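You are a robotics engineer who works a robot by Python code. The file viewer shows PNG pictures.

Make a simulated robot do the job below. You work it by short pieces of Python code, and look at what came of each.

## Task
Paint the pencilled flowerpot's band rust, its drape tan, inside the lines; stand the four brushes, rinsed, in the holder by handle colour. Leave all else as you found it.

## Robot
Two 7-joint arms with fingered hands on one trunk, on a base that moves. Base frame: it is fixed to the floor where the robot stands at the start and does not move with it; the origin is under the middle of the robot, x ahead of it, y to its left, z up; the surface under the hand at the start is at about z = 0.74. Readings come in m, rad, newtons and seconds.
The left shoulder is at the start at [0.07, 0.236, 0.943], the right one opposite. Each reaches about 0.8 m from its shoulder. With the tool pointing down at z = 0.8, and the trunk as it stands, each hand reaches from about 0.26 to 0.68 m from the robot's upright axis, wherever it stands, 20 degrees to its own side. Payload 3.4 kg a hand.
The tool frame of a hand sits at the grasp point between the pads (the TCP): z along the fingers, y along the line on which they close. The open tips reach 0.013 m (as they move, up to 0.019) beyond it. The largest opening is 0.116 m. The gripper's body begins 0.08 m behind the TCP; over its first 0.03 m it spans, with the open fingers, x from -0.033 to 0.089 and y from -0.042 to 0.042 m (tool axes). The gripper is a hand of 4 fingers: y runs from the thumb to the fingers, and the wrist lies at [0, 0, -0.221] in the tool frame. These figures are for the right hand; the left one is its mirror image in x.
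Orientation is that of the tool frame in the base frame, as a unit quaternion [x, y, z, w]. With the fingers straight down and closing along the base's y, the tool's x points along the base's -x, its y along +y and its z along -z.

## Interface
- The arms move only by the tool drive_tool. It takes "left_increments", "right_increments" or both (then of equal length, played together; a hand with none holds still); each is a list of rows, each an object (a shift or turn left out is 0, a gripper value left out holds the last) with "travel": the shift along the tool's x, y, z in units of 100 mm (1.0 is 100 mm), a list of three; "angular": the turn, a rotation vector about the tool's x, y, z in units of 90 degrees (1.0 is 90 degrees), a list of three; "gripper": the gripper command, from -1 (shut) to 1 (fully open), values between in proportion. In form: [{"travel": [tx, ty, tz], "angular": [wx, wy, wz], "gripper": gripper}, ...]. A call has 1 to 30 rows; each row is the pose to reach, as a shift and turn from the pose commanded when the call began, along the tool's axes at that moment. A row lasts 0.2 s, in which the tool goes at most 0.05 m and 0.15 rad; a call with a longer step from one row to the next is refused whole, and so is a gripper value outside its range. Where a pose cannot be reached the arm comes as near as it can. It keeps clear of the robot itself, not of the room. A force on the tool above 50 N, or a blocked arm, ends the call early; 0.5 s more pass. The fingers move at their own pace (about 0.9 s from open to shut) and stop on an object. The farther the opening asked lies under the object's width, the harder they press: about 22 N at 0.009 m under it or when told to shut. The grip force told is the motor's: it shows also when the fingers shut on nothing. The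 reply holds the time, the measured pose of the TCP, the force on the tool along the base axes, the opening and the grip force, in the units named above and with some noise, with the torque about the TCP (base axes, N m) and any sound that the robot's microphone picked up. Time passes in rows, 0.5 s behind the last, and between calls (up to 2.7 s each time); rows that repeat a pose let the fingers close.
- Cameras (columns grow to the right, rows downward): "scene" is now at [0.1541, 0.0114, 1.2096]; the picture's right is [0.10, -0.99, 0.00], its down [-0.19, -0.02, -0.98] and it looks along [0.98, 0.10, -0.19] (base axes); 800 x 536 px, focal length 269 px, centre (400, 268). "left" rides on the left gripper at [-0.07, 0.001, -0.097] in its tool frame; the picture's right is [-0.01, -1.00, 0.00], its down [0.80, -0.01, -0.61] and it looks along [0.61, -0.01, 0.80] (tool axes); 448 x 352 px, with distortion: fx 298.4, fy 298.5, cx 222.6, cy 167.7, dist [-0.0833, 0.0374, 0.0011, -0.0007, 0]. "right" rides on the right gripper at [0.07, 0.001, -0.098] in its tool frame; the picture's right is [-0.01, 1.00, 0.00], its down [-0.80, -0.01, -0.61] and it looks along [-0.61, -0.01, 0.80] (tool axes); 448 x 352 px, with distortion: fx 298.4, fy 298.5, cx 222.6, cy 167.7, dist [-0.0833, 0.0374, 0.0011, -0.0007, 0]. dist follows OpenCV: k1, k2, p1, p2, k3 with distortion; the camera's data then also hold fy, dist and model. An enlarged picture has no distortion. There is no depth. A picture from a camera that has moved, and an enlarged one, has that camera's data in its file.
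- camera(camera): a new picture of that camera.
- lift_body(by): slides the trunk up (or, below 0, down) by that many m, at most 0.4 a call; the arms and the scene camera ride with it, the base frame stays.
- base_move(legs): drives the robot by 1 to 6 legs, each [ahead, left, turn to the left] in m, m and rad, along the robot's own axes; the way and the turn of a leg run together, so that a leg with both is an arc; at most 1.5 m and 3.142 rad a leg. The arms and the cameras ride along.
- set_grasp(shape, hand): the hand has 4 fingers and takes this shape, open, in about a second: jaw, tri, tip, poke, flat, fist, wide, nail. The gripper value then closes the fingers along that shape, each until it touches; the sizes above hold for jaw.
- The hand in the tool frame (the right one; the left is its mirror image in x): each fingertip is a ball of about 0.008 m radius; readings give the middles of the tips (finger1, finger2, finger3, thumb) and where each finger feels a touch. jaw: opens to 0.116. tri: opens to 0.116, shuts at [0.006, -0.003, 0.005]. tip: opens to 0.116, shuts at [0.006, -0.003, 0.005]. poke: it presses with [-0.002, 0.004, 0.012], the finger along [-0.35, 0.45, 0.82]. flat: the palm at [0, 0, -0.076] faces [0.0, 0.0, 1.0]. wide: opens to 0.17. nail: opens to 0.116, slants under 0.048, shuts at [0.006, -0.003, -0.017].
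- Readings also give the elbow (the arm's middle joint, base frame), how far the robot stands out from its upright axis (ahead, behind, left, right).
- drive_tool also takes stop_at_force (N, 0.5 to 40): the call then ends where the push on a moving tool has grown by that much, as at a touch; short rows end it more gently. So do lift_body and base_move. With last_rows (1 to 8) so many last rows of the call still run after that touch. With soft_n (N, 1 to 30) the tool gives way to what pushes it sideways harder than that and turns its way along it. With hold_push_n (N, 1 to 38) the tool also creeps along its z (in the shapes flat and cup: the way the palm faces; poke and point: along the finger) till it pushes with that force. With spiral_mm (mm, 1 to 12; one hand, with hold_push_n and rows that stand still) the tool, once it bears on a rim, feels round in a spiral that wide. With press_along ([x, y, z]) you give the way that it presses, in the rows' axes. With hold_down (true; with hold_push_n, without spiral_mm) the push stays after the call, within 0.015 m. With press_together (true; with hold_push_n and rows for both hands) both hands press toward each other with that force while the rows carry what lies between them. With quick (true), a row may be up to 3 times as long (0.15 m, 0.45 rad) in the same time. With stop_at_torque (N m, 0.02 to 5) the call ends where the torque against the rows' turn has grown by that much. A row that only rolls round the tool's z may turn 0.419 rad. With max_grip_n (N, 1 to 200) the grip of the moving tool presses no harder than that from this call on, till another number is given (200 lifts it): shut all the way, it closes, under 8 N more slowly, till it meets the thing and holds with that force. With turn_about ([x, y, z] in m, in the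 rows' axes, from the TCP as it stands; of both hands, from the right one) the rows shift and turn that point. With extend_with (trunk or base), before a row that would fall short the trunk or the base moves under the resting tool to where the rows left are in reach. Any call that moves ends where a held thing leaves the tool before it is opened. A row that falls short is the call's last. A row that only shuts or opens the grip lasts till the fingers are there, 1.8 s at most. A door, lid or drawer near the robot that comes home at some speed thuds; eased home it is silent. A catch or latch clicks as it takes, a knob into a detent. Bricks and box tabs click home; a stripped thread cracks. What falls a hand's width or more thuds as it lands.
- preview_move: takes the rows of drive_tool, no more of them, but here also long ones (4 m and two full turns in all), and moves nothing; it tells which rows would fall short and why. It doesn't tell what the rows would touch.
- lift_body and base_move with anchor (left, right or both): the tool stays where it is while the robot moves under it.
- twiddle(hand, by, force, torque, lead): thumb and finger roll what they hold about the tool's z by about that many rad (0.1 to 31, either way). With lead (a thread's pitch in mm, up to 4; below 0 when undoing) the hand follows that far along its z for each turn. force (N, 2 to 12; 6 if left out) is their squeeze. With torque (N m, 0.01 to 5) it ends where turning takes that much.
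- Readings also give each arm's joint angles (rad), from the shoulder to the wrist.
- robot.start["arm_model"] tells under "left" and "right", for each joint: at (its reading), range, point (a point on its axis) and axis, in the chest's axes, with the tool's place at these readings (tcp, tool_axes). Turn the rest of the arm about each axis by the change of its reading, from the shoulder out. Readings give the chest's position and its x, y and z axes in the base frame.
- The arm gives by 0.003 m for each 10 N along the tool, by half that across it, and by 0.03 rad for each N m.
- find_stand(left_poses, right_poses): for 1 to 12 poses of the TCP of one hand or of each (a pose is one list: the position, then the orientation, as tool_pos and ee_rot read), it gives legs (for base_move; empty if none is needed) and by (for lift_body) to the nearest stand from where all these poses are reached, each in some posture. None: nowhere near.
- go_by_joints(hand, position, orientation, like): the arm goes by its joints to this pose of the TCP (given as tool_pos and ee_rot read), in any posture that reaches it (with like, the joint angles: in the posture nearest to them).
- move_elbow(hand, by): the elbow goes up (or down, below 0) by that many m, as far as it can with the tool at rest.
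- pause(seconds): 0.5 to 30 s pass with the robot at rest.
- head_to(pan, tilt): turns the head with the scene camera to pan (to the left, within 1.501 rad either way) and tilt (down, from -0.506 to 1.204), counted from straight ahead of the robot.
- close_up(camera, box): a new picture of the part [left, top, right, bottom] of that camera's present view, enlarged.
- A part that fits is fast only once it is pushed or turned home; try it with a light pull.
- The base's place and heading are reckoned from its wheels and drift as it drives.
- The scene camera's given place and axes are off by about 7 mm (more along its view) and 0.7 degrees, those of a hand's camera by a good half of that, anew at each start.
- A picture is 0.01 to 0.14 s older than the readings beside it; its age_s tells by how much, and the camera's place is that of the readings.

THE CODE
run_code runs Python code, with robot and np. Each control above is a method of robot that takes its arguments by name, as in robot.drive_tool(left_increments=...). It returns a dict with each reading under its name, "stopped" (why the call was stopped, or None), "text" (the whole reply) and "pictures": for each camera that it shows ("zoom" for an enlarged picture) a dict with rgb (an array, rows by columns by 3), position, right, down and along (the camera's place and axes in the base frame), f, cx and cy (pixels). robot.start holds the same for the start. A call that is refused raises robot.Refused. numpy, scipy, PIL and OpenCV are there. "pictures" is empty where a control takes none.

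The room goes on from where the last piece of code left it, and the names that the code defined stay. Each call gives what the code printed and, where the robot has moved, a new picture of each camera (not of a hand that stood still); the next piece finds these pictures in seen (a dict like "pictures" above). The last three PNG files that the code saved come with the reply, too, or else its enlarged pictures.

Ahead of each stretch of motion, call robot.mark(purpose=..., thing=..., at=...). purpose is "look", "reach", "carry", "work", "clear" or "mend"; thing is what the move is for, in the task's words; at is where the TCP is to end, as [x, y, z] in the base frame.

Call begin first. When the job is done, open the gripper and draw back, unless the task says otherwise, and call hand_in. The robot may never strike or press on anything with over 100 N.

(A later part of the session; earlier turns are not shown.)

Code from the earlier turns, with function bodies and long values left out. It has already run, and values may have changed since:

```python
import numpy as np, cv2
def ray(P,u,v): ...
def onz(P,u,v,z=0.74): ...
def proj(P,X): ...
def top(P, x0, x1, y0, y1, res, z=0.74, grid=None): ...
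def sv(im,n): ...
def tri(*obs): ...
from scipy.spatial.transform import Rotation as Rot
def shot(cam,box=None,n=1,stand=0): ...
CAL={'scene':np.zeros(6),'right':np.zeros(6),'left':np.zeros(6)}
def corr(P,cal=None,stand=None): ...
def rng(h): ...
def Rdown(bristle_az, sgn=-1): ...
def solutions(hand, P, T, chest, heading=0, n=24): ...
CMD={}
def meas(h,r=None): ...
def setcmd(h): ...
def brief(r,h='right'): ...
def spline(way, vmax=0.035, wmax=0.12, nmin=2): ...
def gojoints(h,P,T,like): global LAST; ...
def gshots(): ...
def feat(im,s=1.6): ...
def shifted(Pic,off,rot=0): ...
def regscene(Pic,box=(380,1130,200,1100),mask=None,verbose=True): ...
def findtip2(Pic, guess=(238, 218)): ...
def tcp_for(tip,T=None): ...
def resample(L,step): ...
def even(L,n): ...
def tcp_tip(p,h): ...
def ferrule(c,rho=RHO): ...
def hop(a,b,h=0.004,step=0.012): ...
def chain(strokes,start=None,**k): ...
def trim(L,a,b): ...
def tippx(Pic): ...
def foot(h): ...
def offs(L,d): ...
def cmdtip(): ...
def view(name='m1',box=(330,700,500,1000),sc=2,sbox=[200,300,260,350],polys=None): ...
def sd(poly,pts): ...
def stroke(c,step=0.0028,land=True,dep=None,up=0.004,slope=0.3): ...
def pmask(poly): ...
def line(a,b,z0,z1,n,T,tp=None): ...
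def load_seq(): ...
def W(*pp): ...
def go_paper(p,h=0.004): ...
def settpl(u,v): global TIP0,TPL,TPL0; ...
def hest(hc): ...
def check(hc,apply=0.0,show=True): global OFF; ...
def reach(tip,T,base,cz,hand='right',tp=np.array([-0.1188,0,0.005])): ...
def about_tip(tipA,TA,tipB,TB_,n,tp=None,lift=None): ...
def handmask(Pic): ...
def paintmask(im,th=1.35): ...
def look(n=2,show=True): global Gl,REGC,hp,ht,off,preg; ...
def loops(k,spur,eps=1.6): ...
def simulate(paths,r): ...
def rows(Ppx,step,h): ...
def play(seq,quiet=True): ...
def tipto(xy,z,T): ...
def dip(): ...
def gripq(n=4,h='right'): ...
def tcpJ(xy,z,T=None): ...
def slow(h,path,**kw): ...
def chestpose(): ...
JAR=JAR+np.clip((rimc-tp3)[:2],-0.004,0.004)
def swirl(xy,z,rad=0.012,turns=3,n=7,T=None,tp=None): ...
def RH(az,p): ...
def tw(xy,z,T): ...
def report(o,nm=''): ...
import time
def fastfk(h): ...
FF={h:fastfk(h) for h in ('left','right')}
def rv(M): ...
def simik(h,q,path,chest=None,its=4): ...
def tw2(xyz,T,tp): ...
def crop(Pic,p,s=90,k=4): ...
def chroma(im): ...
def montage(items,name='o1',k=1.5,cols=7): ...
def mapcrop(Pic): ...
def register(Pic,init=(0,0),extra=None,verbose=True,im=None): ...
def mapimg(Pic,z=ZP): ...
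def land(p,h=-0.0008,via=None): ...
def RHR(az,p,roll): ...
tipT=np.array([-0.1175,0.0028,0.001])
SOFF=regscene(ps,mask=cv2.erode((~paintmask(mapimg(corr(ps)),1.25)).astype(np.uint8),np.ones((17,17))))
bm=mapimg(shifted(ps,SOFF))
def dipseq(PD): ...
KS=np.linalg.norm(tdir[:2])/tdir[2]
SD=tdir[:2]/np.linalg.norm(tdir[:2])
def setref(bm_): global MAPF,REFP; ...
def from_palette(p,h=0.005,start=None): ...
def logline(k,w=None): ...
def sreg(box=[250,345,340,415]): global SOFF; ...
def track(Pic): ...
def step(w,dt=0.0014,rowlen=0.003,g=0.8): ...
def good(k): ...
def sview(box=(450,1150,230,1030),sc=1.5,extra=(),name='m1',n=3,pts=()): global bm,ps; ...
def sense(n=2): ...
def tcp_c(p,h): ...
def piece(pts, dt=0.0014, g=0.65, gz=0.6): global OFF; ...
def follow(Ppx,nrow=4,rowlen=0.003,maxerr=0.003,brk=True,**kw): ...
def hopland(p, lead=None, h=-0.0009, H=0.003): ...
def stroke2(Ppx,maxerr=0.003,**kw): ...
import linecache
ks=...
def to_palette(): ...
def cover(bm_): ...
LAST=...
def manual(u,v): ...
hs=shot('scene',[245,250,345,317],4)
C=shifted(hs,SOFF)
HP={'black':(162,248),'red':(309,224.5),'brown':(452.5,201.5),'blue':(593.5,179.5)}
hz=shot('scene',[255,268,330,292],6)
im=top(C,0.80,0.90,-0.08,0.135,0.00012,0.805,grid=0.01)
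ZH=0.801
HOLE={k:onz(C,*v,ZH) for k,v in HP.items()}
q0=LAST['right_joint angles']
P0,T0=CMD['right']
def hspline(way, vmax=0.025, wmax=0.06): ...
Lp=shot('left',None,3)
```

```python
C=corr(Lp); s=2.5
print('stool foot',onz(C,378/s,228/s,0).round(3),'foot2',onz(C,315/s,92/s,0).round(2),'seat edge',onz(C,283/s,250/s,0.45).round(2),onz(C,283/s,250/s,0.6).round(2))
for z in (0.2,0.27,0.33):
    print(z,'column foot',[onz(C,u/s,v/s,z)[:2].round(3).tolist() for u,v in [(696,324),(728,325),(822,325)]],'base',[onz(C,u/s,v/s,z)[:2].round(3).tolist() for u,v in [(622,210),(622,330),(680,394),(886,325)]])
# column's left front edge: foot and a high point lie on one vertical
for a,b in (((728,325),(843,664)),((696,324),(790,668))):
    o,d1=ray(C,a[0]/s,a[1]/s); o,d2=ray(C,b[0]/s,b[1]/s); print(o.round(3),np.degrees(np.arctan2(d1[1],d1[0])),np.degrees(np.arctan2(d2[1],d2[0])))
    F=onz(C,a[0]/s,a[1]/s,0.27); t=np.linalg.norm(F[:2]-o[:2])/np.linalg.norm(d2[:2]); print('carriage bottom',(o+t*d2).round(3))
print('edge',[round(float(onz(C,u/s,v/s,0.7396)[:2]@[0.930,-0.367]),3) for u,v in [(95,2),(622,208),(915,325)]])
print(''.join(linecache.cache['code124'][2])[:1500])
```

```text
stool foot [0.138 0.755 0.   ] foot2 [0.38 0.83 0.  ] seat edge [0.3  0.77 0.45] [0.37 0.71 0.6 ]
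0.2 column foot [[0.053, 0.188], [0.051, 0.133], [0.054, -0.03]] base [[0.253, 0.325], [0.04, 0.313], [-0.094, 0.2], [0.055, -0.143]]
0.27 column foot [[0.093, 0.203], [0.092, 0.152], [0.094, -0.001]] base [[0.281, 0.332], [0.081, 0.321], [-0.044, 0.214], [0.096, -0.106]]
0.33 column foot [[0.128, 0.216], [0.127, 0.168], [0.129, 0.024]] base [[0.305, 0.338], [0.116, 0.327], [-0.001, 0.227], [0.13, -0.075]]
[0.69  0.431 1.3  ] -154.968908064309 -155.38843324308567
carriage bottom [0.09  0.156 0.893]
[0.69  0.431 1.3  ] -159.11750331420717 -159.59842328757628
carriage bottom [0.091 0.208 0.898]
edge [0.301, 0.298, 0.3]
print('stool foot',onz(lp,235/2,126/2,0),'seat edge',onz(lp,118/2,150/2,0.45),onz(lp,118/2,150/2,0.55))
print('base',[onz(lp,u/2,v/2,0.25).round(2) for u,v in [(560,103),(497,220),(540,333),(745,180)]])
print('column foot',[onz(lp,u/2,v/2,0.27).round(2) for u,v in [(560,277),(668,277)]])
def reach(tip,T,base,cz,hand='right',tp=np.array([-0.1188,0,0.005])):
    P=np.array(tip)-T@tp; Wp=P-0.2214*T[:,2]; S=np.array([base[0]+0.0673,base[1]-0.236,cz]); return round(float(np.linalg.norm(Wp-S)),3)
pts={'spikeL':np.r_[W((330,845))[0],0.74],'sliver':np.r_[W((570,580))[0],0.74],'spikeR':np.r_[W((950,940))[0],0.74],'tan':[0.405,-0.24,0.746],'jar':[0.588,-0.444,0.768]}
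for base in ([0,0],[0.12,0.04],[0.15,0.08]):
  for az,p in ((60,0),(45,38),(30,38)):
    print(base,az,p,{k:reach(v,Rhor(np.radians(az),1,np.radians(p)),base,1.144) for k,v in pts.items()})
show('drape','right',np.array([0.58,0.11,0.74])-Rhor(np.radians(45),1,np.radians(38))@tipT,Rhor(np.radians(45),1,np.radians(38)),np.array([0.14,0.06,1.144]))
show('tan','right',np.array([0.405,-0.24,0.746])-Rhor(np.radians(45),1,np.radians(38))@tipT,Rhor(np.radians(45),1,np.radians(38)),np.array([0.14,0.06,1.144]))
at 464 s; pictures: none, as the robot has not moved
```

```python
def RD(baz): return Rdown(np.radians(baz),+1)      # hand down, camera on the bristle side
def ang_of_down(baz): return (baz-180,90,180)        # same pose as (az,pitch,roll)
print(np.abs(RHR(*ang_of_down(100))-RD(100)).max(), np.abs(RHR(-80,90,-180)-RD(100)).max())
def rep2(o,nm,ch):
    Q=np.array([x[0] for x in o]); E=np.array([x[1] for x in o]); lim=rng('right')
    mg=np.minimum(Q-lim[:,0],lim[:,1]-Q).min(0)
    print('%-14s n%3d step %.2f margin %.2f(j%d) q4 %.2f..%.2f err %.4f elbz %.2f end'%(nm,len(o),np.abs(np.diff(Q,axis=0)).max(),mg.min(),mg.argmin()+1,Q[:,3].min(),Q[:,3].max(),max(x[2] for x in o),E[:,2].min()),Q[-1].round(2),E[-1].round(2)); return Q[-1]
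A3=lambda *a:np.array(a,float)
def chain(B,cz,azj=-30,azj2=-55,azh=-15):
    ch=(A3(B[0]+0.002,B[1]+0.002,cz),np.eye(3)); dB=np.r_[np.array(B)-[0.1547,0.1013],cz-1.2015]
    A=(azj,0,0); PJ=tcpJ(JAR,0.858,RHR(*A))
    p1=hspline([(P0+[0,0,0.004],(52,18,45)),(P0+[-0.01,-0.05,0.05],(48,16,40)),(np.array([0.6,-0.25,0.97]),((52+azj*2)/3,5,12)),(PJ,A)])
    q=simik('right',q0,p1)[-1][0]; PJ=PJ+dB; PH=HOLE['red']+[0,0,0.1]
    p=hspline([(PJ,A),(A3(0.78,-0.08,0.96),((azj+azh)/2,0,-150)),(PH,(azh,0,-180)),(PH-[0,0,0.055],(azh,0,-180))]); q=rep2(simik('right',q,p,ch),'red hole',ch)
    last=(p[-1][0],(azh,0,-180))
    for nm,G,baz in (('black',(0.42,-0.05),250),('blue',(0.447,0.19),79)):
        back=last[0]-0.07*RHR(*last[1])[:,2]+[0,0,0.03]
        a=(baz-180,90,-180)
        p=hspline([last,(back,last[1]),(A3(G[0]+0.12,G[1],0.86),(a[0]*0.5,60,-180)),(A3(*G,0.74),a)],vmax=0.04,wmax=0.12); q=rep2(simik('right',q,p,ch),nm+' pick',ch)
        b=(4,90,-180); p=hspline([(A3(*G,0.74),a),(A3(*G,0.78),a),(A3(0.55,-0.2,0.78),b),(A3(0.55,-0.2,0.756),b)]); q=rep2(simik('right',q,p,ch),'  bridge',ch)
        j=(azj2,0,-180); PJ=np.r_[JAR,0.975]
        p=hspline([(A3(0.55,-0.2,0.756),b),(A3(0.55,-0.21,0.80),b),(A3(0.57,-0.33,0.94),(azj2*0.7,35,-180)),(PJ,j),(PJ-[0,0,0.09],j),(PJ,j)]); q=rep2(simik('right',q,p,ch),'  jar',ch)
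        PH=HOLE[nm]+[0,0,0.1]; h=(-20,0,0)
        p=hspline([(PJ,j),(A3(0.72,-0.15,0.97),((azj2-20)/2,0,-40)),(PH,h),(PH-[0,0,0.055],h)]); q=rep2(simik('right',q,p,ch),'  hole',ch); last=(p[-1][0],h)
for B,cz in (((0.233,0.286),1.2015),((0.22,0.24),1.2015)):
    print(B,cz); chain(B,cz)
```

```text
2.220446049250313e-16 6.123233995736766e-17
(0.233, 0.286) 1.2015
red hole       n 61 step 0.13 margin 0.43(j4) q4 1.27..2.09 err 0.0000 elbz 0.93 end [ 0.16  0.18 -0.43  1.27 -1.63 -0.64  0.37] [0.37 0.01 0.94]
black pick     n 25 step 5.66 margin 0.03(j2) q4 0.06..2.48 err 1.0929 elbz 0.93 end [ 0.91  1.62 -2.02  2.31 -2.49  0.82  1.42] [ 0.3  -0.22  1.18]
  bridge       n 29 step 0.06 margin 0.07(j4) q4 1.73..2.44 err 0.0000 elbz 1.18 end [ 1.1   1.57 -1.84  1.73 -1.72  0.85  1.72] [ 0.32 -0.22  1.18]
  jar          n 49 step 0.50 margin 0.03(j2) q4 1.55..2.20 err 0.5383 elbz 0.99 end [ 2.47  2.5  -2.49  1.74 -0.87 -0.58  0.18] [ 0.19 -0.13  1.02]
  hole         n 63 step 0.80 margin 0.03(j2) q4 1.05..2.36 err 0.3467 elbz 0.95 end [ 0.33  0.07 -0.59  1.05 -1.55 -0.86  2.97] [0.42 0.05 0.95]
blue pick      n 47 step 0.18 margin 0.03(j7) q4 1.12..2.20 err 0.1423 elbz 0.93 end [-0.77 -0.37 -0.36  2.2  -0.52 -1.52  0.24] [0.15 0.16 1.  ]
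  bridge       n 43 step 0.08 margin 0.03(j2) q4 1.73..2.39 err 0.0010 elbz 0.95 end [-0.33  0.62  0.4   1.73  0.68 -1.61 -1.86] [ 0.26 -0.12  0.99]
  jar          n 49 step 0.11 margin 0.23(j6) q4 1.45..2.16 err 0.0000 elbz 0.93 end [-0.07  0.12  1.02  1.74  0.26 -0.23 -1.7 ] [ 0.3  -0.01  0.93]
  hole         n 63 step 0.09 margin 0.03(j2) q4 1.42..2.13 err 0.0857 elbz 0.93 end [-0.   -0.17  0.25  1.42  0.44  0.23  0.97] [0.33 0.09 0.93]
(0.22, 0.24) 1.2015
red hole       n 61 step 0.13 margin 0.41(j4) q4 1.15..2.10 err 0.0000 elbz 0.93 end [ 0.24  0.06 -0.45  1.15 -1.7  -0.69  0.36] [0.38 0.   0.94]
black pick     n 25 step 0.55 margin 0.03(j4) q4 1.22..2.48 err 0.0959 elbz 0.93 end [-0.74  1.22 -0.25  2.34  0.59 -1.15 -1.89] [ 0.24 -0.25  1.11]
  bridge       n 29 step 0.18 margin 0.04(j4) q4 1.82..2.47 err 0.0000 elbz 1.11 end [-0.41  1.25 -0.1   1.82  1.12 -1.16 -1.35] [ 0.28 -0.25  1.11]
  jar          n 49 step 0.18 margin 0.23(j4) q4 1.58..2.28 err 0.0000 elbz 0.93 end [-0.23  0.11  0.84  1.87 -0.48 -0.3  -0.86] [ 0.25 -0.05  0.93]
  hole         n 63 step 0.17 margin 0.03(j2) q4 0.85..2.13 err 0.1944 elbz 0.93 end [ 0.35 -0.31 -0.06  0.85  0.87  0.68  0.52] [0.41 0.09 0.97]
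blue pick      n 47 step 0.20 margin 0.03(j7) q4 0.93..2.08 err 0.0873 elbz 0.93 end [-0.55 -0.16 -0.56  2.08  2.74  1.66 -2.56] [0.17 0.06 0.96]
  bridge       n 43 step 2.60 margin 0.03(j4) q4 1.82..2.48 err 1.0446 elbz 0.94 end [ 0.32 -0.28  1.    1.82 -0.42 -1.75 -2.69] [0.39 0.06 0.95]
  jar          n 49 step 0.35 margin 0.03(j7) q4 1.59..2.28 err 0.1235 elbz 0.93 end [ 0.34 -0.2   1.31  1.87  0.79 -0.44 -2.71] [0.39 0.03 0.95]
  hole         n 63 step 0.11 margin 0.03(j2) q4 1.37..2.18 err 0.1406 elbz 0.94 end [ 0.05 -0.3   0.26  1.37  0.32  0.27  0.96] [0.33 0.08 0.94]
at 464 s; pictures: none, as the robot has not moved
```

```python
LIM=rng('right')
def score(o):
    Q=np.array([x[0] for x in o]); mg=np.minimum(Q-LIM[:,0],LIM[:,1]-Q).min(0); mg[1]-=0.15; mg[3]+=0.1
    return min(mg.min(),0.4)-2*max(0,np.abs(np.diff(Q,axis=0)).max()-0.15)-20*max(x[2] for x in o)
def starts(P,T,ch):
    out=[]
    for sw,q4,w1,w2,e in solutions('right',P,T,ch[0]):
        for w in (w1,w2):
            q=np.r_[q4,w]
            if np.all(q>LIM[:,0]+0.05) and np.all(q<LIM[:,1]-0.05): out.append((sw,q))
    return out
def path_bridge(G,baz,b=4): 
    a=(baz-180,90,-180); b=(b,90,-180)
    return hspline([(A3(*G,0.74),a),(A3(*G,0.765),a),(A3(0.55,-0.2,0.78),b),(A3(0.55,-0.2,0.756),b)],vmax=0.04,wmax=0.1)
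def path_jar(azj,m=0.7,pm=35,b=4,dip=True):
    b=(b,90,-180); j=(azj,0,-180); PJ=np.r_[JAR,0.975]
    return hspline([(A3(0.55,-0.2,0.756),b),(A3(0.55,-0.21,0.80),b),(A3(0.57,-0.33,0.94),(b[0]+(azj-b[0])*m,pm,-180)),(PJ,j)]+([(PJ-[0,0,0.09],j),(PJ,j)] if dip else []),vmax=0.04,wmax=0.1)
def path_hole(azj,nm,sg,azh=-20,f=0.78):
    j=(azj,0,-180); PJ=np.r_[JAR,0.975]; PH=HOLE[nm]+[0,0,0.1]; h=(azh,0,-180+sg*180)
    return hspline([(PJ,j),(A3(0.72,-0.15,0.97),((azj+azh)/2,0,-180+sg*180*f)),(PH,h),(PH-[0,0,0.055],h)],vmax=0.04,wmax=0.1)
t0=time.time()
for B,cz in (((0.21,0.28),1.2015),((0.24,0.30),1.24)):
  ch=(A3(B[0]+0.002,B[1]+0.002,cz),np.eye(3))
  for nm,G,baz in (('black',(0.42,-0.05),250),('blue',(0.447,0.19),79)):
    res=[]
    for sw,q in starts(A3(*G,0.74),RD(baz),ch):
        o=simik('right',q,path_bridge(G,baz),ch,its=3); s1=score(o)
        if s1<0.05: continue
        for azj in (-35,-55,-75):
            o2=simik('right',o[-1][0],path_jar(azj),ch,its=3); s2=score(o2)
            if s2<0: continue
            for sg in (1,-1):
                o3=simik('right',o2[-1][0],path_hole(azj,nm,sg),ch,its=3); s3=score(o3); res.append((round(min(s1,s2,s3),2),sw,azj,sg,np.round([s1,s2,s3],2),q,o[-1][0].round(2),o3[-1][0].round(2)))
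    res.sort(key=lambda x:-x[0]); print(B,cz,nm,len(res),round(time.time()-t0))
    for x in res[:4]: print('  ',*x)
```

```text
(0.21, 0.28) 1.2015 black 18 3
   -0.17 90 -75 -1 [ 0.1   0.3  -0.17] [-0.94  1.09  0.07  2.28  0.68 -1.15 -2.14] [-0.36  1.04  0.08  1.68  1.03 -1.33 -1.59] [ 0.57  0.15 -0.97  0.89 -1.23 -1.01 -2.69]
   -0.56 75 -75 -1 [ 0.19  0.08 -0.56] [-0.9   0.84  0.12  2.28  0.62 -1.29 -2.33] [-0.3   0.78  0.24  1.68  0.81 -1.52 -1.73] [ 0.52  0.11 -0.84  0.89 -1.35 -0.96 -2.71]
   -0.6 90 -55 -1 [ 0.1   0.35 -0.6 ] [-0.94  1.09  0.07  2.28  0.68 -1.15 -2.14] [-0.36  1.04  0.08  1.68  1.03 -1.33 -1.59] [ 0.5   0.1  -0.8   0.89 -1.38 -0.95 -2.72]
   -0.79 90 -35 -1 [ 0.1   0.22 -0.79] [-0.94  1.09  0.07  2.28  0.68 -1.15 -2.14] [-0.36  1.04  0.08  1.68  1.03 -1.33 -1.59] [ 0.49  0.08 -0.75  0.89 -1.43 -0.92 -2.72]
(0.21, 0.28) 1.2015 blue 12 6
   0.11 0 -75 -1 [0.13 0.28 0.11] [-0.32  0.26 -0.67  2.15 -0.   -1.74  0.9 ] [-0.37  1.21 -0.06  1.68  1.16 -1.19 -1.51] [ 0.32  0.59 -0.85  1.33 -1.19 -0.94 -2.66]
   0.1 45 -75 -1 [0.17 0.1  0.18] [ 0.35  0.67 -1.32  2.15  0.5  -1.57  1.54] [ 0.56  1.5  -1.24  1.68  1.41 -0.91 -1.42] [ 1.14  0.63 -2.19  1.33 -0.47 -1.39 -2.22]
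   0.04 15 -35 1 [0.14 0.04 0.4 ] [-0.15  0.44 -0.83  2.15  0.18 -1.72  1.12] [-0.19  1.41 -0.39  1.68  1.31 -1.02 -1.44] [ 0.47  0.68 -1.13  1.33  2.11  1.06  0.56]
   0.02 60 -75 -1 [0.15 0.18 0.02] [ 0.65  0.69 -1.62  2.15  0.63 -1.45  1.72] [ 0.95  1.5  -1.64  1.68  1.43 -0.89 -1.41] [ 1.31  0.49 -2.52  1.33 -0.24 -1.46 -2.04]
(0.24, 0.3) 1.24 black 22 8
   0.01 90 -55 -1 [0.06 0.35 0.01] [-1.    0.89  0.09  2.17  0.6  -1.09 -2.34] [-0.42  0.85  0.21  1.6   0.89 -1.33 -1.76] [ 0.29 -0.1  -0.25  0.88 -2.08 -0.72 -2.53]
   -0.23 75 -75 -1 [ 0.14  0.   -0.23] [-0.96  0.65  0.17  2.17  0.54 -1.21 -2.54] [-0.33  0.63  0.35  1.6   0.69 -1.48 -1.91] [ 0.28 -0.14 -0.17  0.88 -2.18 -0.69 -2.5 ]
   -0.4 60 -55 -1 [ 0.21  0.11 -0.4 ] [-0.9   0.41  0.24  2.17  0.46 -1.31 -2.75] [-0.23  0.43  0.49  1.6   0.48 -1.59 -2.07] [ 0.28 -0.13 -0.19  0.88 -2.16 -0.7  -2.51]
   -0.4 75 -55 -1 [ 0.14  0.31 -0.4 ] [-0.96  0.65  0.17  2.17  0.54 -1.21 -2.54] [-0.33  0.63  0.35  1.6   0.69 -1.48 -1.91] [ 0.28 -0.13 -0.19  0.88 -2.16 -0.7  -2.51]
(0.24, 0.3) 1.24 blue 6 10
   0.24 15 -35 1 [0.24 0.26 0.4 ] [-0.25  0.53 -0.84  2.11  0.14 -1.55  1.14] [-0.17  1.43 -0.56  1.6   1.36 -0.85 -1.5 ] [ 0.78  0.72 -1.77  1.26  2.35  1.3   0.86]
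   0.21 30 -35 1 [0.21 0.26 0.4 ] [-0.01  0.66 -1.09  2.11  0.28 -1.5   1.35] [ 0.18  1.47 -0.96  1.6   1.41 -0.8  -1.49] [ 0.64  0.73 -1.53  1.26  2.22  1.23  0.79]
   0.01 15 -55 1 [0.24 0.01 0.19] [-0.25  0.53 -0.84  2.11  0.14 -1.55  1.14] [-0.17  1.43 -0.56  1.6   1.36 -0.85 -1.5 ] [ 0.24  0.6  -0.84  1.26  1.83  0.95  0.64]
   -17.03 15 -35 -1 [  0.24   0.26 -17.03] [-0.25  0.53 -0.84  2.11  0.14 -1.55  1.14] [-0.17  1.43 -0.56  1.6   1.36 -0.85 -1.5 ] [ 1.1   0.59 -2.33  1.26 -0.45 -1.45 -2.07]
at 464 s; pictures: none, as the robot has not moved
```

```python
A=(-30,0,0); TJ=RHR(*A); PJ=tcpJ(JAR,0.858,TJ); d=0.0015
up=[(P0+np.r_[SD*KS*d,d+0.0005],T0),(P0+np.r_[SD*KS*d,d+0.004],T0)]
p1=up+hspline([(up[-1][0],(52,18,45)),(P0+[-0.01,-0.045,0.05],(48,16,40)),(np.array([0.6,-0.25,0.97]),(-3,5,12)),(PJ,A)],vmax=0.025,wmax=0.062)
report(simik('right',q0,p1),'right'); 
tips=np.array([P+T@tipT for P,T in p1]); print(tips[::3].round(3).tolist())
PL0,TL0=meas('left'); print(np.abs(RHR(0,90,180)-TL0).max())
for mid in ((-10,45,180),(-34,45,180),(-55,60,180)):
    pl=hspline([(PL0,(0,90,180)),(A3(0.66,0.30,1.09),mid),(A3(0.675,0.126,0.965),(-68,0,180))],vmax=0.03,wmax=0.075)
    report(simik('left',LAST['left_joint angles'],pl),'left')
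print(len(p1),len(pl))
```

```text
right 32 max step [0.08 0.05 0.09 0.09 0.06 0.02 0.05] end [-0.4   0.06  0.64  2.07  0.33 -0.2   1.53] [ 0.14 -0.17  0.94] err 0.0000
[[0.568, 0.119, 0.741], [0.567, 0.102, 0.76], [0.568, 0.051, 0.792], [0.572, 0.001, 0.812], [0.578, -0.048, 0.829], [0.584, -0.101, 0.842], [0.589, -0.16, 0.851], [0.592, -0.225, 0.855], [0.593, -0.297, 0.856], [0.591, -0.375, 0.857], [0.588, -0.438, 0.858]]
0.001999998000002
left 30 max step [0.19 0.07 0.17 0.11 0.14 0.15 0.05] end [ 0.54  0.75 -0.95  1.63 -0.44  0.5   2.85] [0.35 0.51 1.02] err 0.0276
left 29 max step [0.43 0.11 0.42 0.09 0.51 0.12 0.57] end [ 0.42  0.67 -0.78  1.63  2.43 -0.56 -0.11] [0.34 0.49 1.  ] err 0.0058
left 31 max step [0.16 0.09 0.13 0.06 0.13 0.1  0.2 ] end [ 0.51  0.73 -0.91  1.63  2.63 -0.51 -0.25] [0.35 0.5  1.02] err 0.0088
32 31
at 464 s; pictures: none, as the robot has not moved
```

```python
robot.mark(purpose='carry',thing='red brush to the water jar',at=PJ.tolist())
p1=up+hspline([(up[-1][0],(52,18,45)),(P0+[-0.01,-0.045,0.05],(48,16,40)),(np.array([0.6,-0.25,0.97]),(-3,5,12)),(PJ,A)],vmax=0.027,wmax=0.068); print(len(p1))
r=slow('right',p1); gripq()
G1=gshots(); sv(np.hstack([g['rgb'] for g in G1]),'o1')
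uv=proj(robot.camera(camera='scene')['pictures']['scene'],np.r_[JAR,0.84]); sj=shot('scene',[uv[0]-30,uv[1]-25,uv[0]+30,uv[1]+35],3); sv(sj['rgb'],'s2')
sreg(); sview(box=(380,1150,230,1030),sc=1.3); pm=cover(bm); BM4=bm.copy()
```

```text
30
t 470.3 stop None pos [ 0.5855 -0.4417  0.977 ] F [-0.3, -0.9, 0.8] M [0.04, -0.01, 0.01] w 0.0028 gf 4.4 q [-0.405, 0.073, 0.653, 2.072, 0.365, -0.202, 1.513] elb [0.1404, -0.1705, 0.9405]
   err mm [-2.8 -2.2  1.5] mrad [ 4.1 -1.1  1.4]
w 0.0028 z offsets mm [np.float64(1.2), np.float64(0.6), np.float64(1.2), np.float64(1.0)] tips y [ 9.   9.9 -8.8 -9.3]
scene reg corr 0.95 [-0.07  1.45  0.  ]
drape 95.0% band 95.7% outside 121 mm2 (drape area 3652)
at 470 s; pictures: scene, right, o1.png, s2.png, m1.png
```

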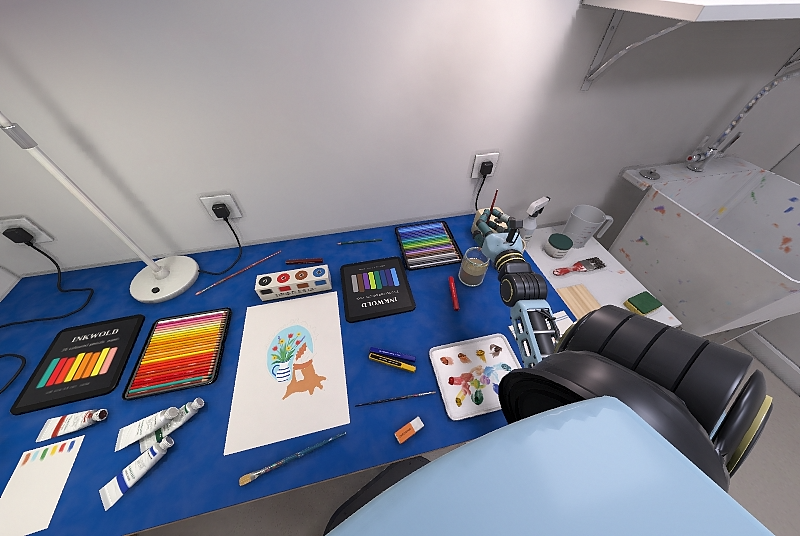

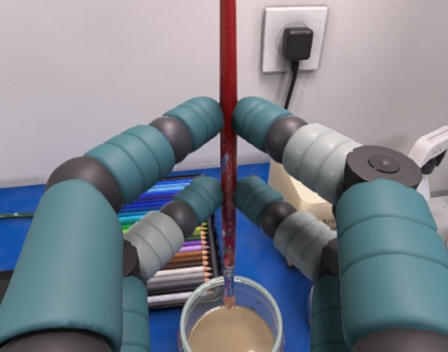

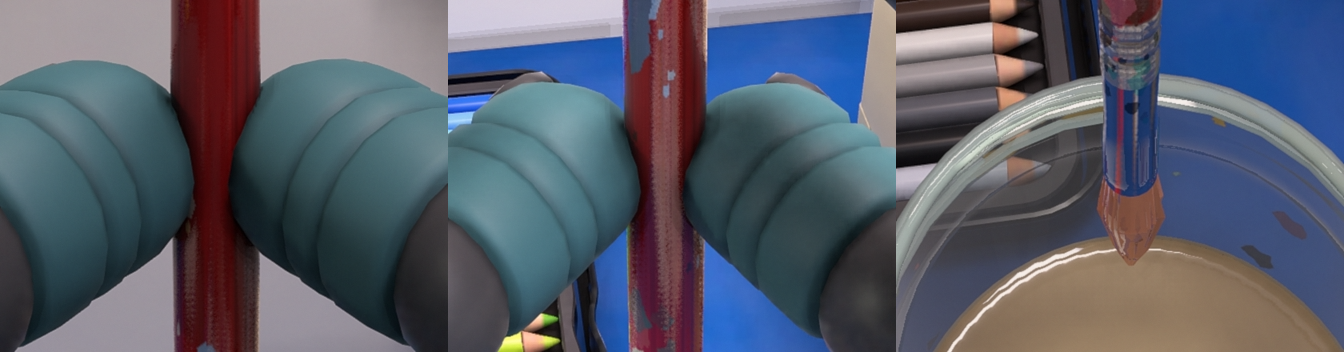

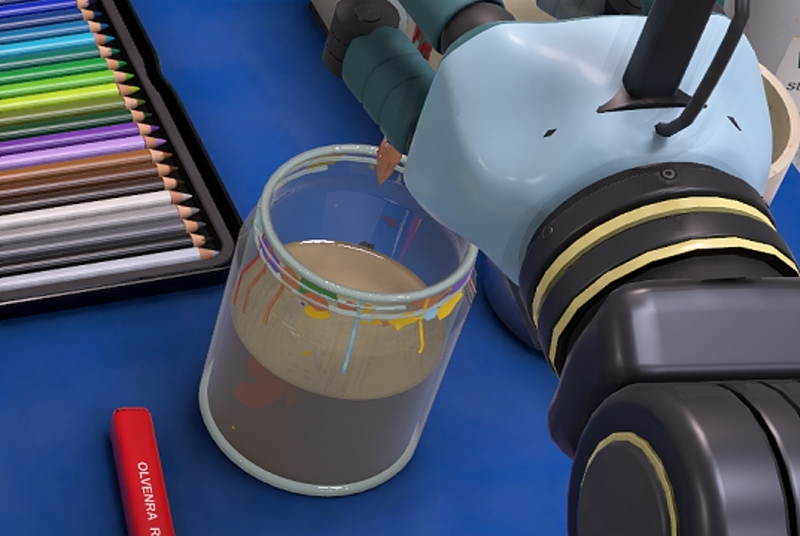

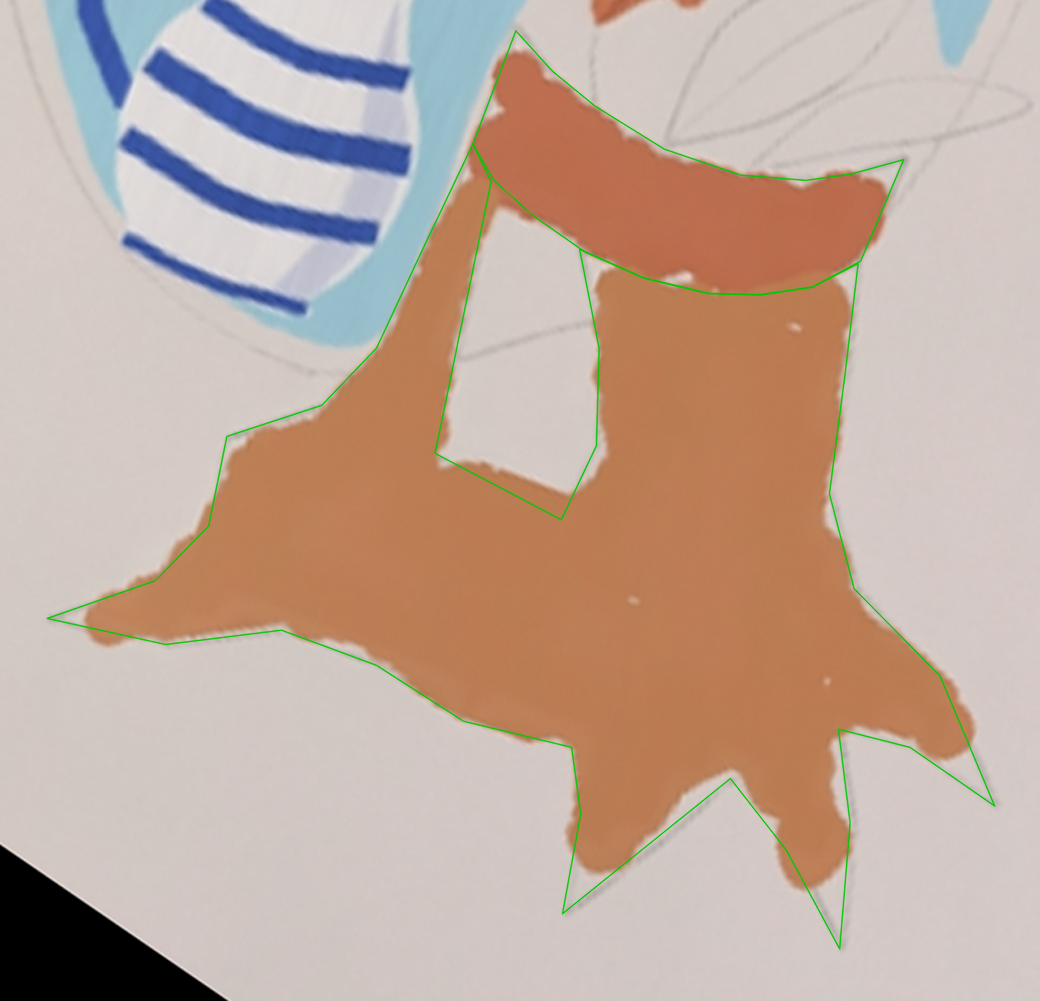

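```python
C=shifted(sj,SOFF); rimc=onz(C,368,226,0.84); tp3,e=tri((C,382,184),(shifted(G1[2],np.array([0.002,0.003,0])),235,265)); print(rimc,tp3,e)
JAR0=rimc[:2].copy(); JC=JAR+np.clip((rimc-tp3)[:2],-0.005,0.005); print(JC)
dn=spline([CMD['right'],(tcpJ(JC,0.767),TJ)],vmax=0.02); up=spline([dn[-1],(tcpJ(JC,0.858),TJ)],vmax=0.02)
robot.mark(purpose='work',thing='rinse the red brush in the jar',at=tcpJ(JC,0.767).tolist())
r=slow('right',dn+swirl(JC,0.767,turns=5,n=8,rad=0.013)+up); gripq()
G2=gshots(); sv(np.hstack([G1[2]['rgb'],G2[2]['rgb']]),'o1'); sj2=shot('scene',[uv[0]-30,uv[1]-25,uv[0]+30,uv[1]+35],3); sv(sj2['rgb'],'s2')
```

```text
[ 0.58798881 -0.44082636  0.84      ] [ 0.5861 -0.4377  0.863 ] [0.0002, 0.0002]
[ 0.58969705 -0.44553437]
t 482.1 stop None pos [ 0.5893 -0.4435  0.9746] F [1.0, 0.4, 0.3] M [0.01, 0.01, 0.04] w 0.0028 gf 5.1 q [-0.391, 0.077, 0.653, 2.056, 0.377, -0.197, 1.496] elb [0.1393, -0.1712, 0.9404]
   err mm [-0.9 -0.9 -0.9] mrad [-0.4 -1.4  3.1]
w 0.0028 z offsets mm [np.float64(0.4), np.float64(0.5), np.float64(2.1), np.float64(0.6)] tips y [ 9.   9.9 -8.8 -9.3]
at 482 s; pictures: scene, right, o1.png, s2.png
```

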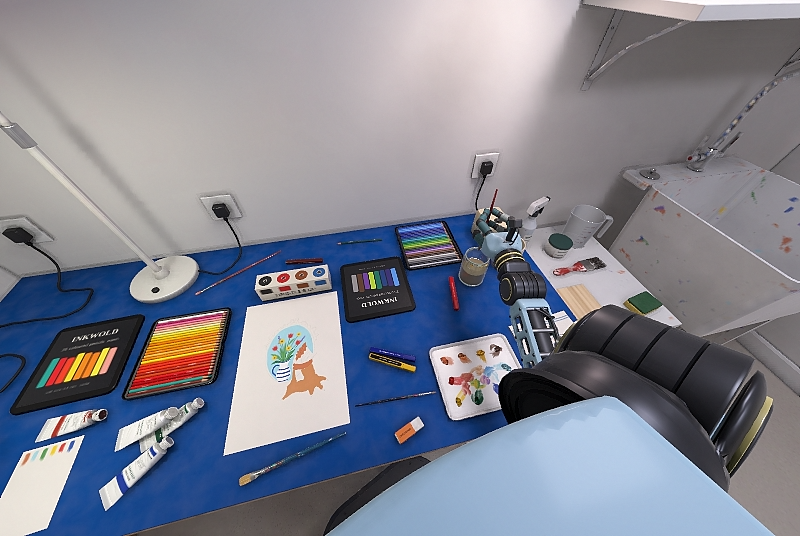

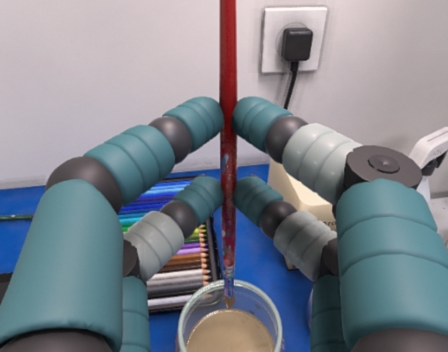

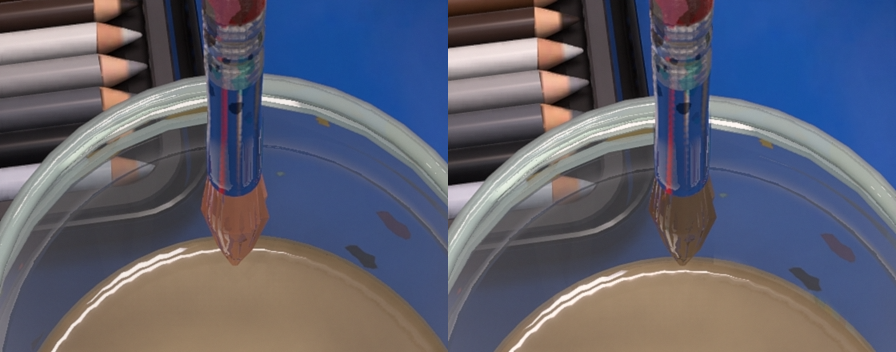

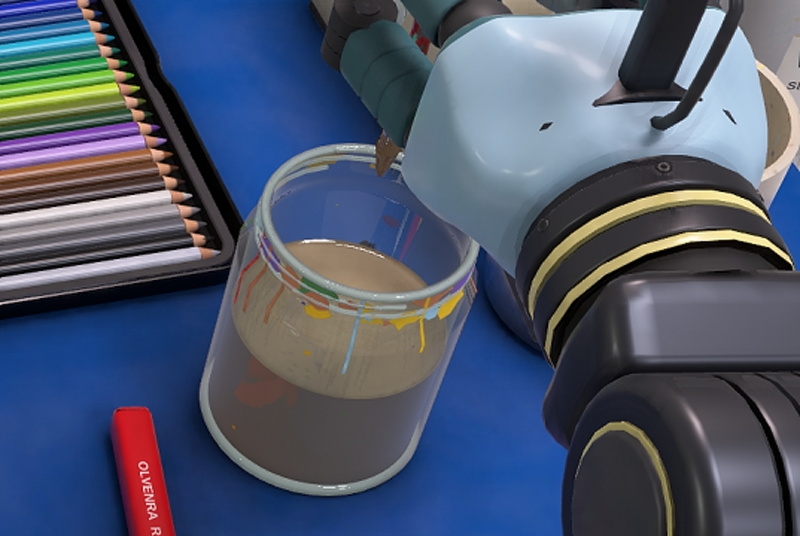

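```python
PLo=A3(0.675,0.126,0.965); TLo=RHR(-68,0,180); ql=np.array(LAST['left_joint angles']); cp,cR=chestpose()
for sw,q4,w1,w2,e in solutions('left',PLo,TLo,cp):
    for w in (w1,w2):
        q=np.r_[q4,w]; lim=rng('left')
        if np.all(q>lim[:,0]) and np.all(q<lim[:,1]):
            tr=np.array([cR@FF['left'](ql+(q-ql)*s_)[0]+cp for s_ in np.linspace(0,1,11)])
            dev=np.linalg.norm(tr-(tr[0]+np.linspace(0,1,11)[:,None]*(tr[-1]-tr[0])),axis=1).max()
            print(sw,q,e,'dq',np.abs(q-ql).max().round(2),'dev %.2f'%dev,tr.max(0).round(2),tr.min(0).round(2))
SC0=shot('scene',None,3)
kb=shot('scene',[345,365,445,432],4); bl=shot('scene',[228,415,358,502],4); br=shot('scene',[185,232,295,305],4)
sv(kb['rgb'],'s1'); sv(bl['rgb'],'s2'); sv(br['rgb'],'s3')
```

```text
0 [ 0.13 -0.   -0.02  1.63 -1.65  1.17 -2.93] [0.29 0.34 0.94] dq 5.07 dev 0.32 [0.88 0.43 1.3 ] [0.62 0.12 0.96]
0 [ 0.13 -0.   -0.02  1.63  1.49 -1.17  0.21] [0.29 0.34 0.94] dq 1.95 dev 0.15 [0.67 0.43 1.21] [0.62 0.07 0.96]
15 [ 0.16  0.2  -0.2   1.63 -1.46  0.99 -2.94] [0.29 0.39 0.94] dq 5.08 dev 0.28 [0.88 0.43 1.24] [0.62 0.12 0.97]
15 [ 0.16  0.2  -0.2   1.63  1.68 -0.99  0.21] [0.29 0.39 0.94] dq 1.93 dev 0.13 [0.67 0.43 1.21] [0.62 0.08 0.97]
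30 [ 0.21  0.39 -0.38  1.63 -1.24  0.81 -2.99] [0.3  0.43 0.96] dq 5.13 dev 0.26 [0.89 0.43 1.21] [0.62 0.13 0.96]
30 [ 0.21  0.39 -0.38  1.63  1.9  -0.81  0.16] [0.3  0.43 0.96] dq 1.98 dev 0.12 [0.68 0.43 1.21] [0.62 0.1  0.96]
45 [ 0.32  0.56 -0.6   1.63  2.18 -0.65  0.03] [0.32 0.47 0.98] dq 2.11 dev 0.11 [0.68 0.43 1.21] [0.62 0.11 0.97]
60 [ 0.48  0.71 -0.87  1.63 -0.58  0.53  2.94] [0.34 0.5  1.01] dq 2.55 dev 0.24 [0.87 0.43 1.21] [0.62 0.12 0.96]
60 [ 0.48  0.71 -0.87  1.63  2.57 -0.53 -0.2 ] [0.34 0.5  1.01] dq 2.34 dev 0.09 [0.67 0.43 1.21] [0.62 0.12 0.96]
75 [ 0.72  0.81 -1.2   1.63 -0.07  0.47  2.58] [0.37 0.52 1.05] dq 2.49 dev 0.22 [0.86 0.43 1.21] [0.62 0.12 0.97]
90 [ 1.01  0.84 -1.59  1.63  0.46  0.5   2.2 ] [0.4  0.52 1.09] dq 2.52 dev 0.20 [0.84 0.43 1.21] [0.62 0.12 0.96]
90 [ 1.01  0.84 -1.59  1.63 -2.68 -0.5  -0.94] [0.4  0.52 1.09] dq 4.52 dev 0.35 [0.84 0.56 1.27] [0.62 0.12 0.96]
105 [ 1.3   0.8  -1.97  1.63  0.87  0.62  1.93] [0.42 0.52 1.14] dq 2.64 dev 0.18 [0.82 0.43 1.21] [0.62 0.12 0.97]
105 [ 1.3   0.8  -1.97  1.63 -2.27 -0.62 -1.21] [0.42 0.52 1.14] dq 4.11 dev 0.34 [0.85 0.56 1.25] [0.62 0.12 0.97]
120 [ 1.52  0.7  -2.3   1.63  1.18  0.77  1.79] [0.45 0.5  1.17] dq 2.79 dev 0.17 [0.81 0.43 1.21] [0.62 0.13 0.96]
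120 [ 1.52  0.7  -2.3   1.63 -1.97 -0.77 -1.35] [0.45 0.5  1.17] dq 3.81 dev 0.33 [0.86 0.55 1.23] [0.62 0.13 0.96]
at 482 s; pictures: s1.png, s2.png, s3.png
```

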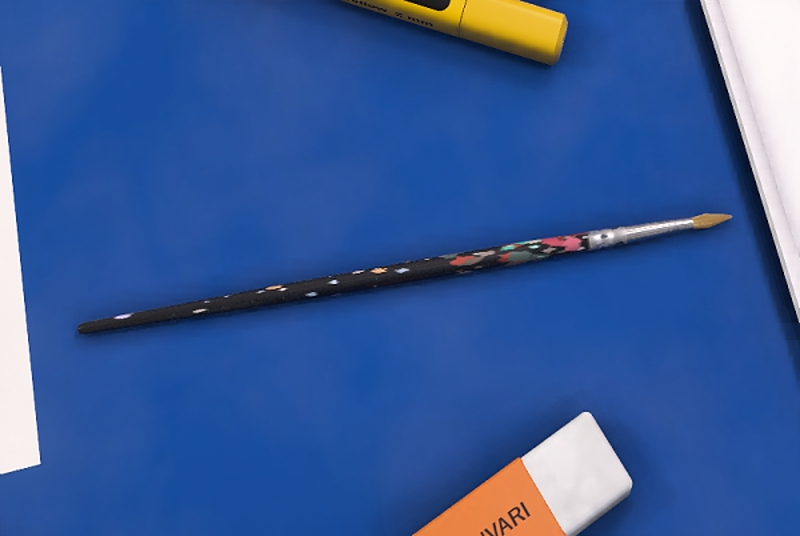

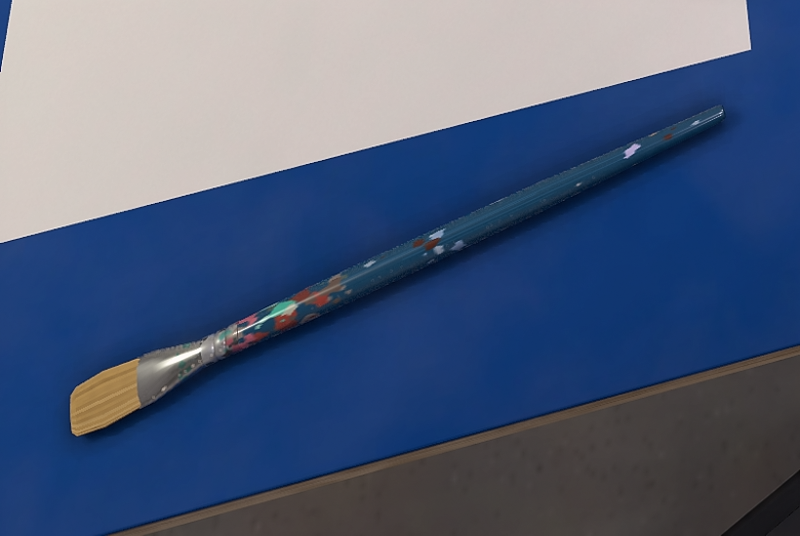

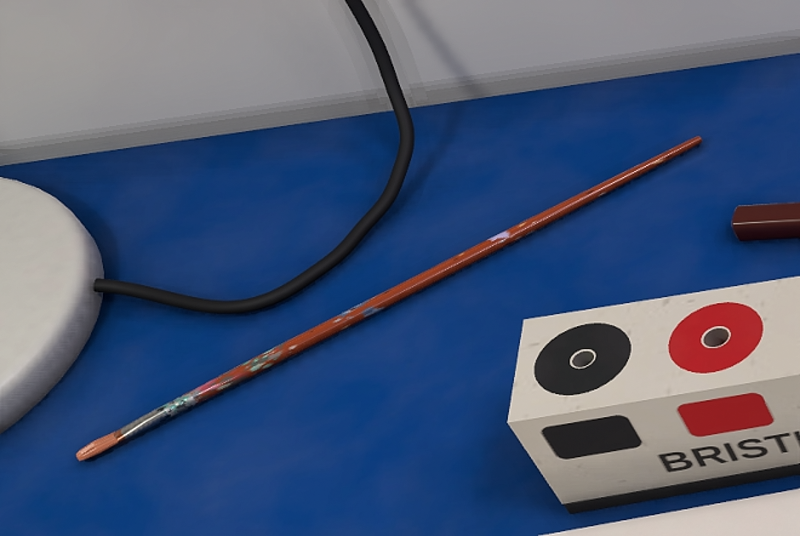

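```python
robot.mark(purpose='look',thing="the holder's holes (left hand in, clear of the lamp)",at=PLo.tolist())
keep=CMD['right']; r=gojoints('left',PLo,TLo,[0.48,0.71,-0.87,1.63,2.57,-0.53,-0.2]); gripq()
robot.mark(purpose='carry',thing='rinsed red brush to the holder',at=(keep[0]+[0.08,0.189,0]).tolist())
r=robot.base_move(legs=[[0.08,0.189,0]]); LAST=r; brief(r,'right'); print(r['robot x, y, heading'],r['stopped'],r.get('sound')); setcmd('right'); setcmd('left'); gripq()
```

```text
t 485.5 stop None pos [0.6733 0.1248 0.964 ] F [0.4, 0.2, -0.8] M [0.02, 0.03, 0.02] w 0.1162 gf 0.1 q [0.445, 0.693, -0.812, 1.644, 2.473, -0.539, -0.133] elb [0.3381, 0.4996, 1.0097]
   err mm [-1.7 -1.2 -1. ] mrad [ 2.8  1.6 -0.6]
w 0.0028 z offsets mm [np.float64(0.7), np.float64(-0.1), np.float64(1.5), np.float64(1.3)] tips y [ 9.   9.9 -8.8 -9.3]
t 487.8 stop None pos [ 0.6728 -0.2586  0.9763] F [-0.2, 0.8, 0.3] M [0.01, -0.01, 0.0] w 0.0028 gf 4.8 q [-0.393, 0.079, 0.651, 2.058, 0.358, -0.197, 1.515] elb [0.2235, 0.0138, 0.9424]
[0.2362, 0.2903, -0.0] None None
w 0.0028 z offsets mm [np.float64(1.1), np.float64(0.0), np.float64(1.2), np.float64(0.9)] tips y [ 9.   9.9 -8.8 -9.3]
at 488 s; pictures: scene, right, left
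```

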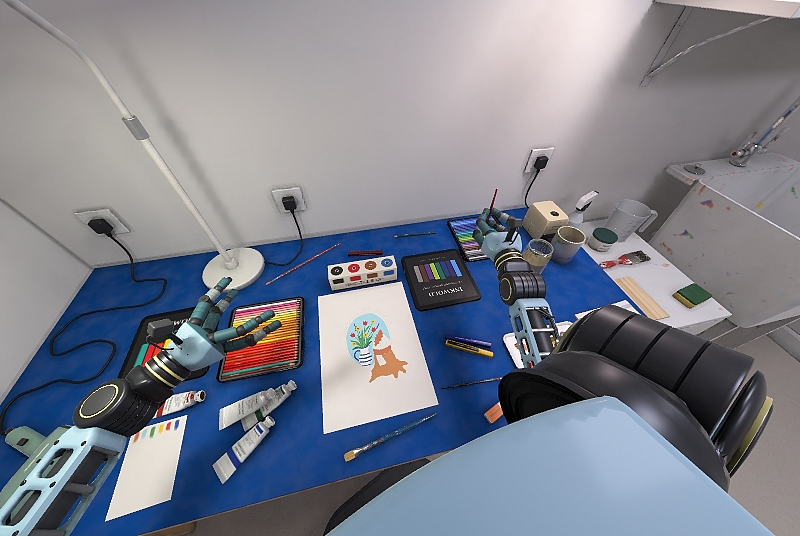

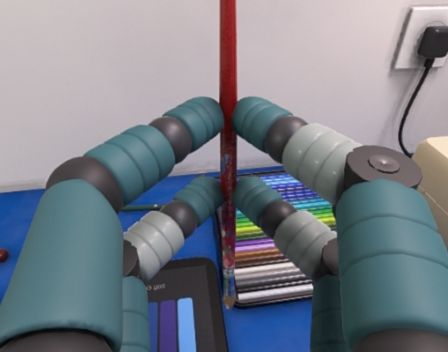

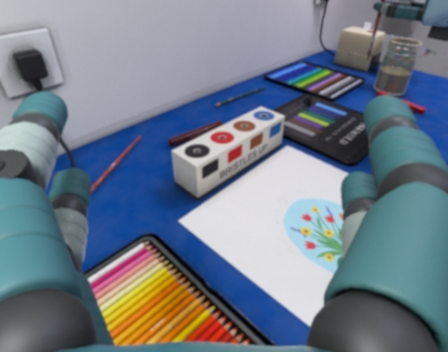

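```python
hs=shot('scene',[322,245,402,299],4); hl=shot('left',[170,85,290,179],4); te=shot('scene',[385,215,445,255],3); he=shot('scene',[475,180,515,207],4)
sv(np.hstack([hs['rgb'],cv2.resize(hl['rgb'],None,fx=536/352,fy=536/352,interpolation=cv2.INTER_CUBIC)]),'o1'); sv(np.hstack([te['rgb'],he['rgb']]),'o2')
print(hl['rgb'].shape)
```

```text
(352, 448, 3)
at 488 s; pictures: o1.png, o2.png
```

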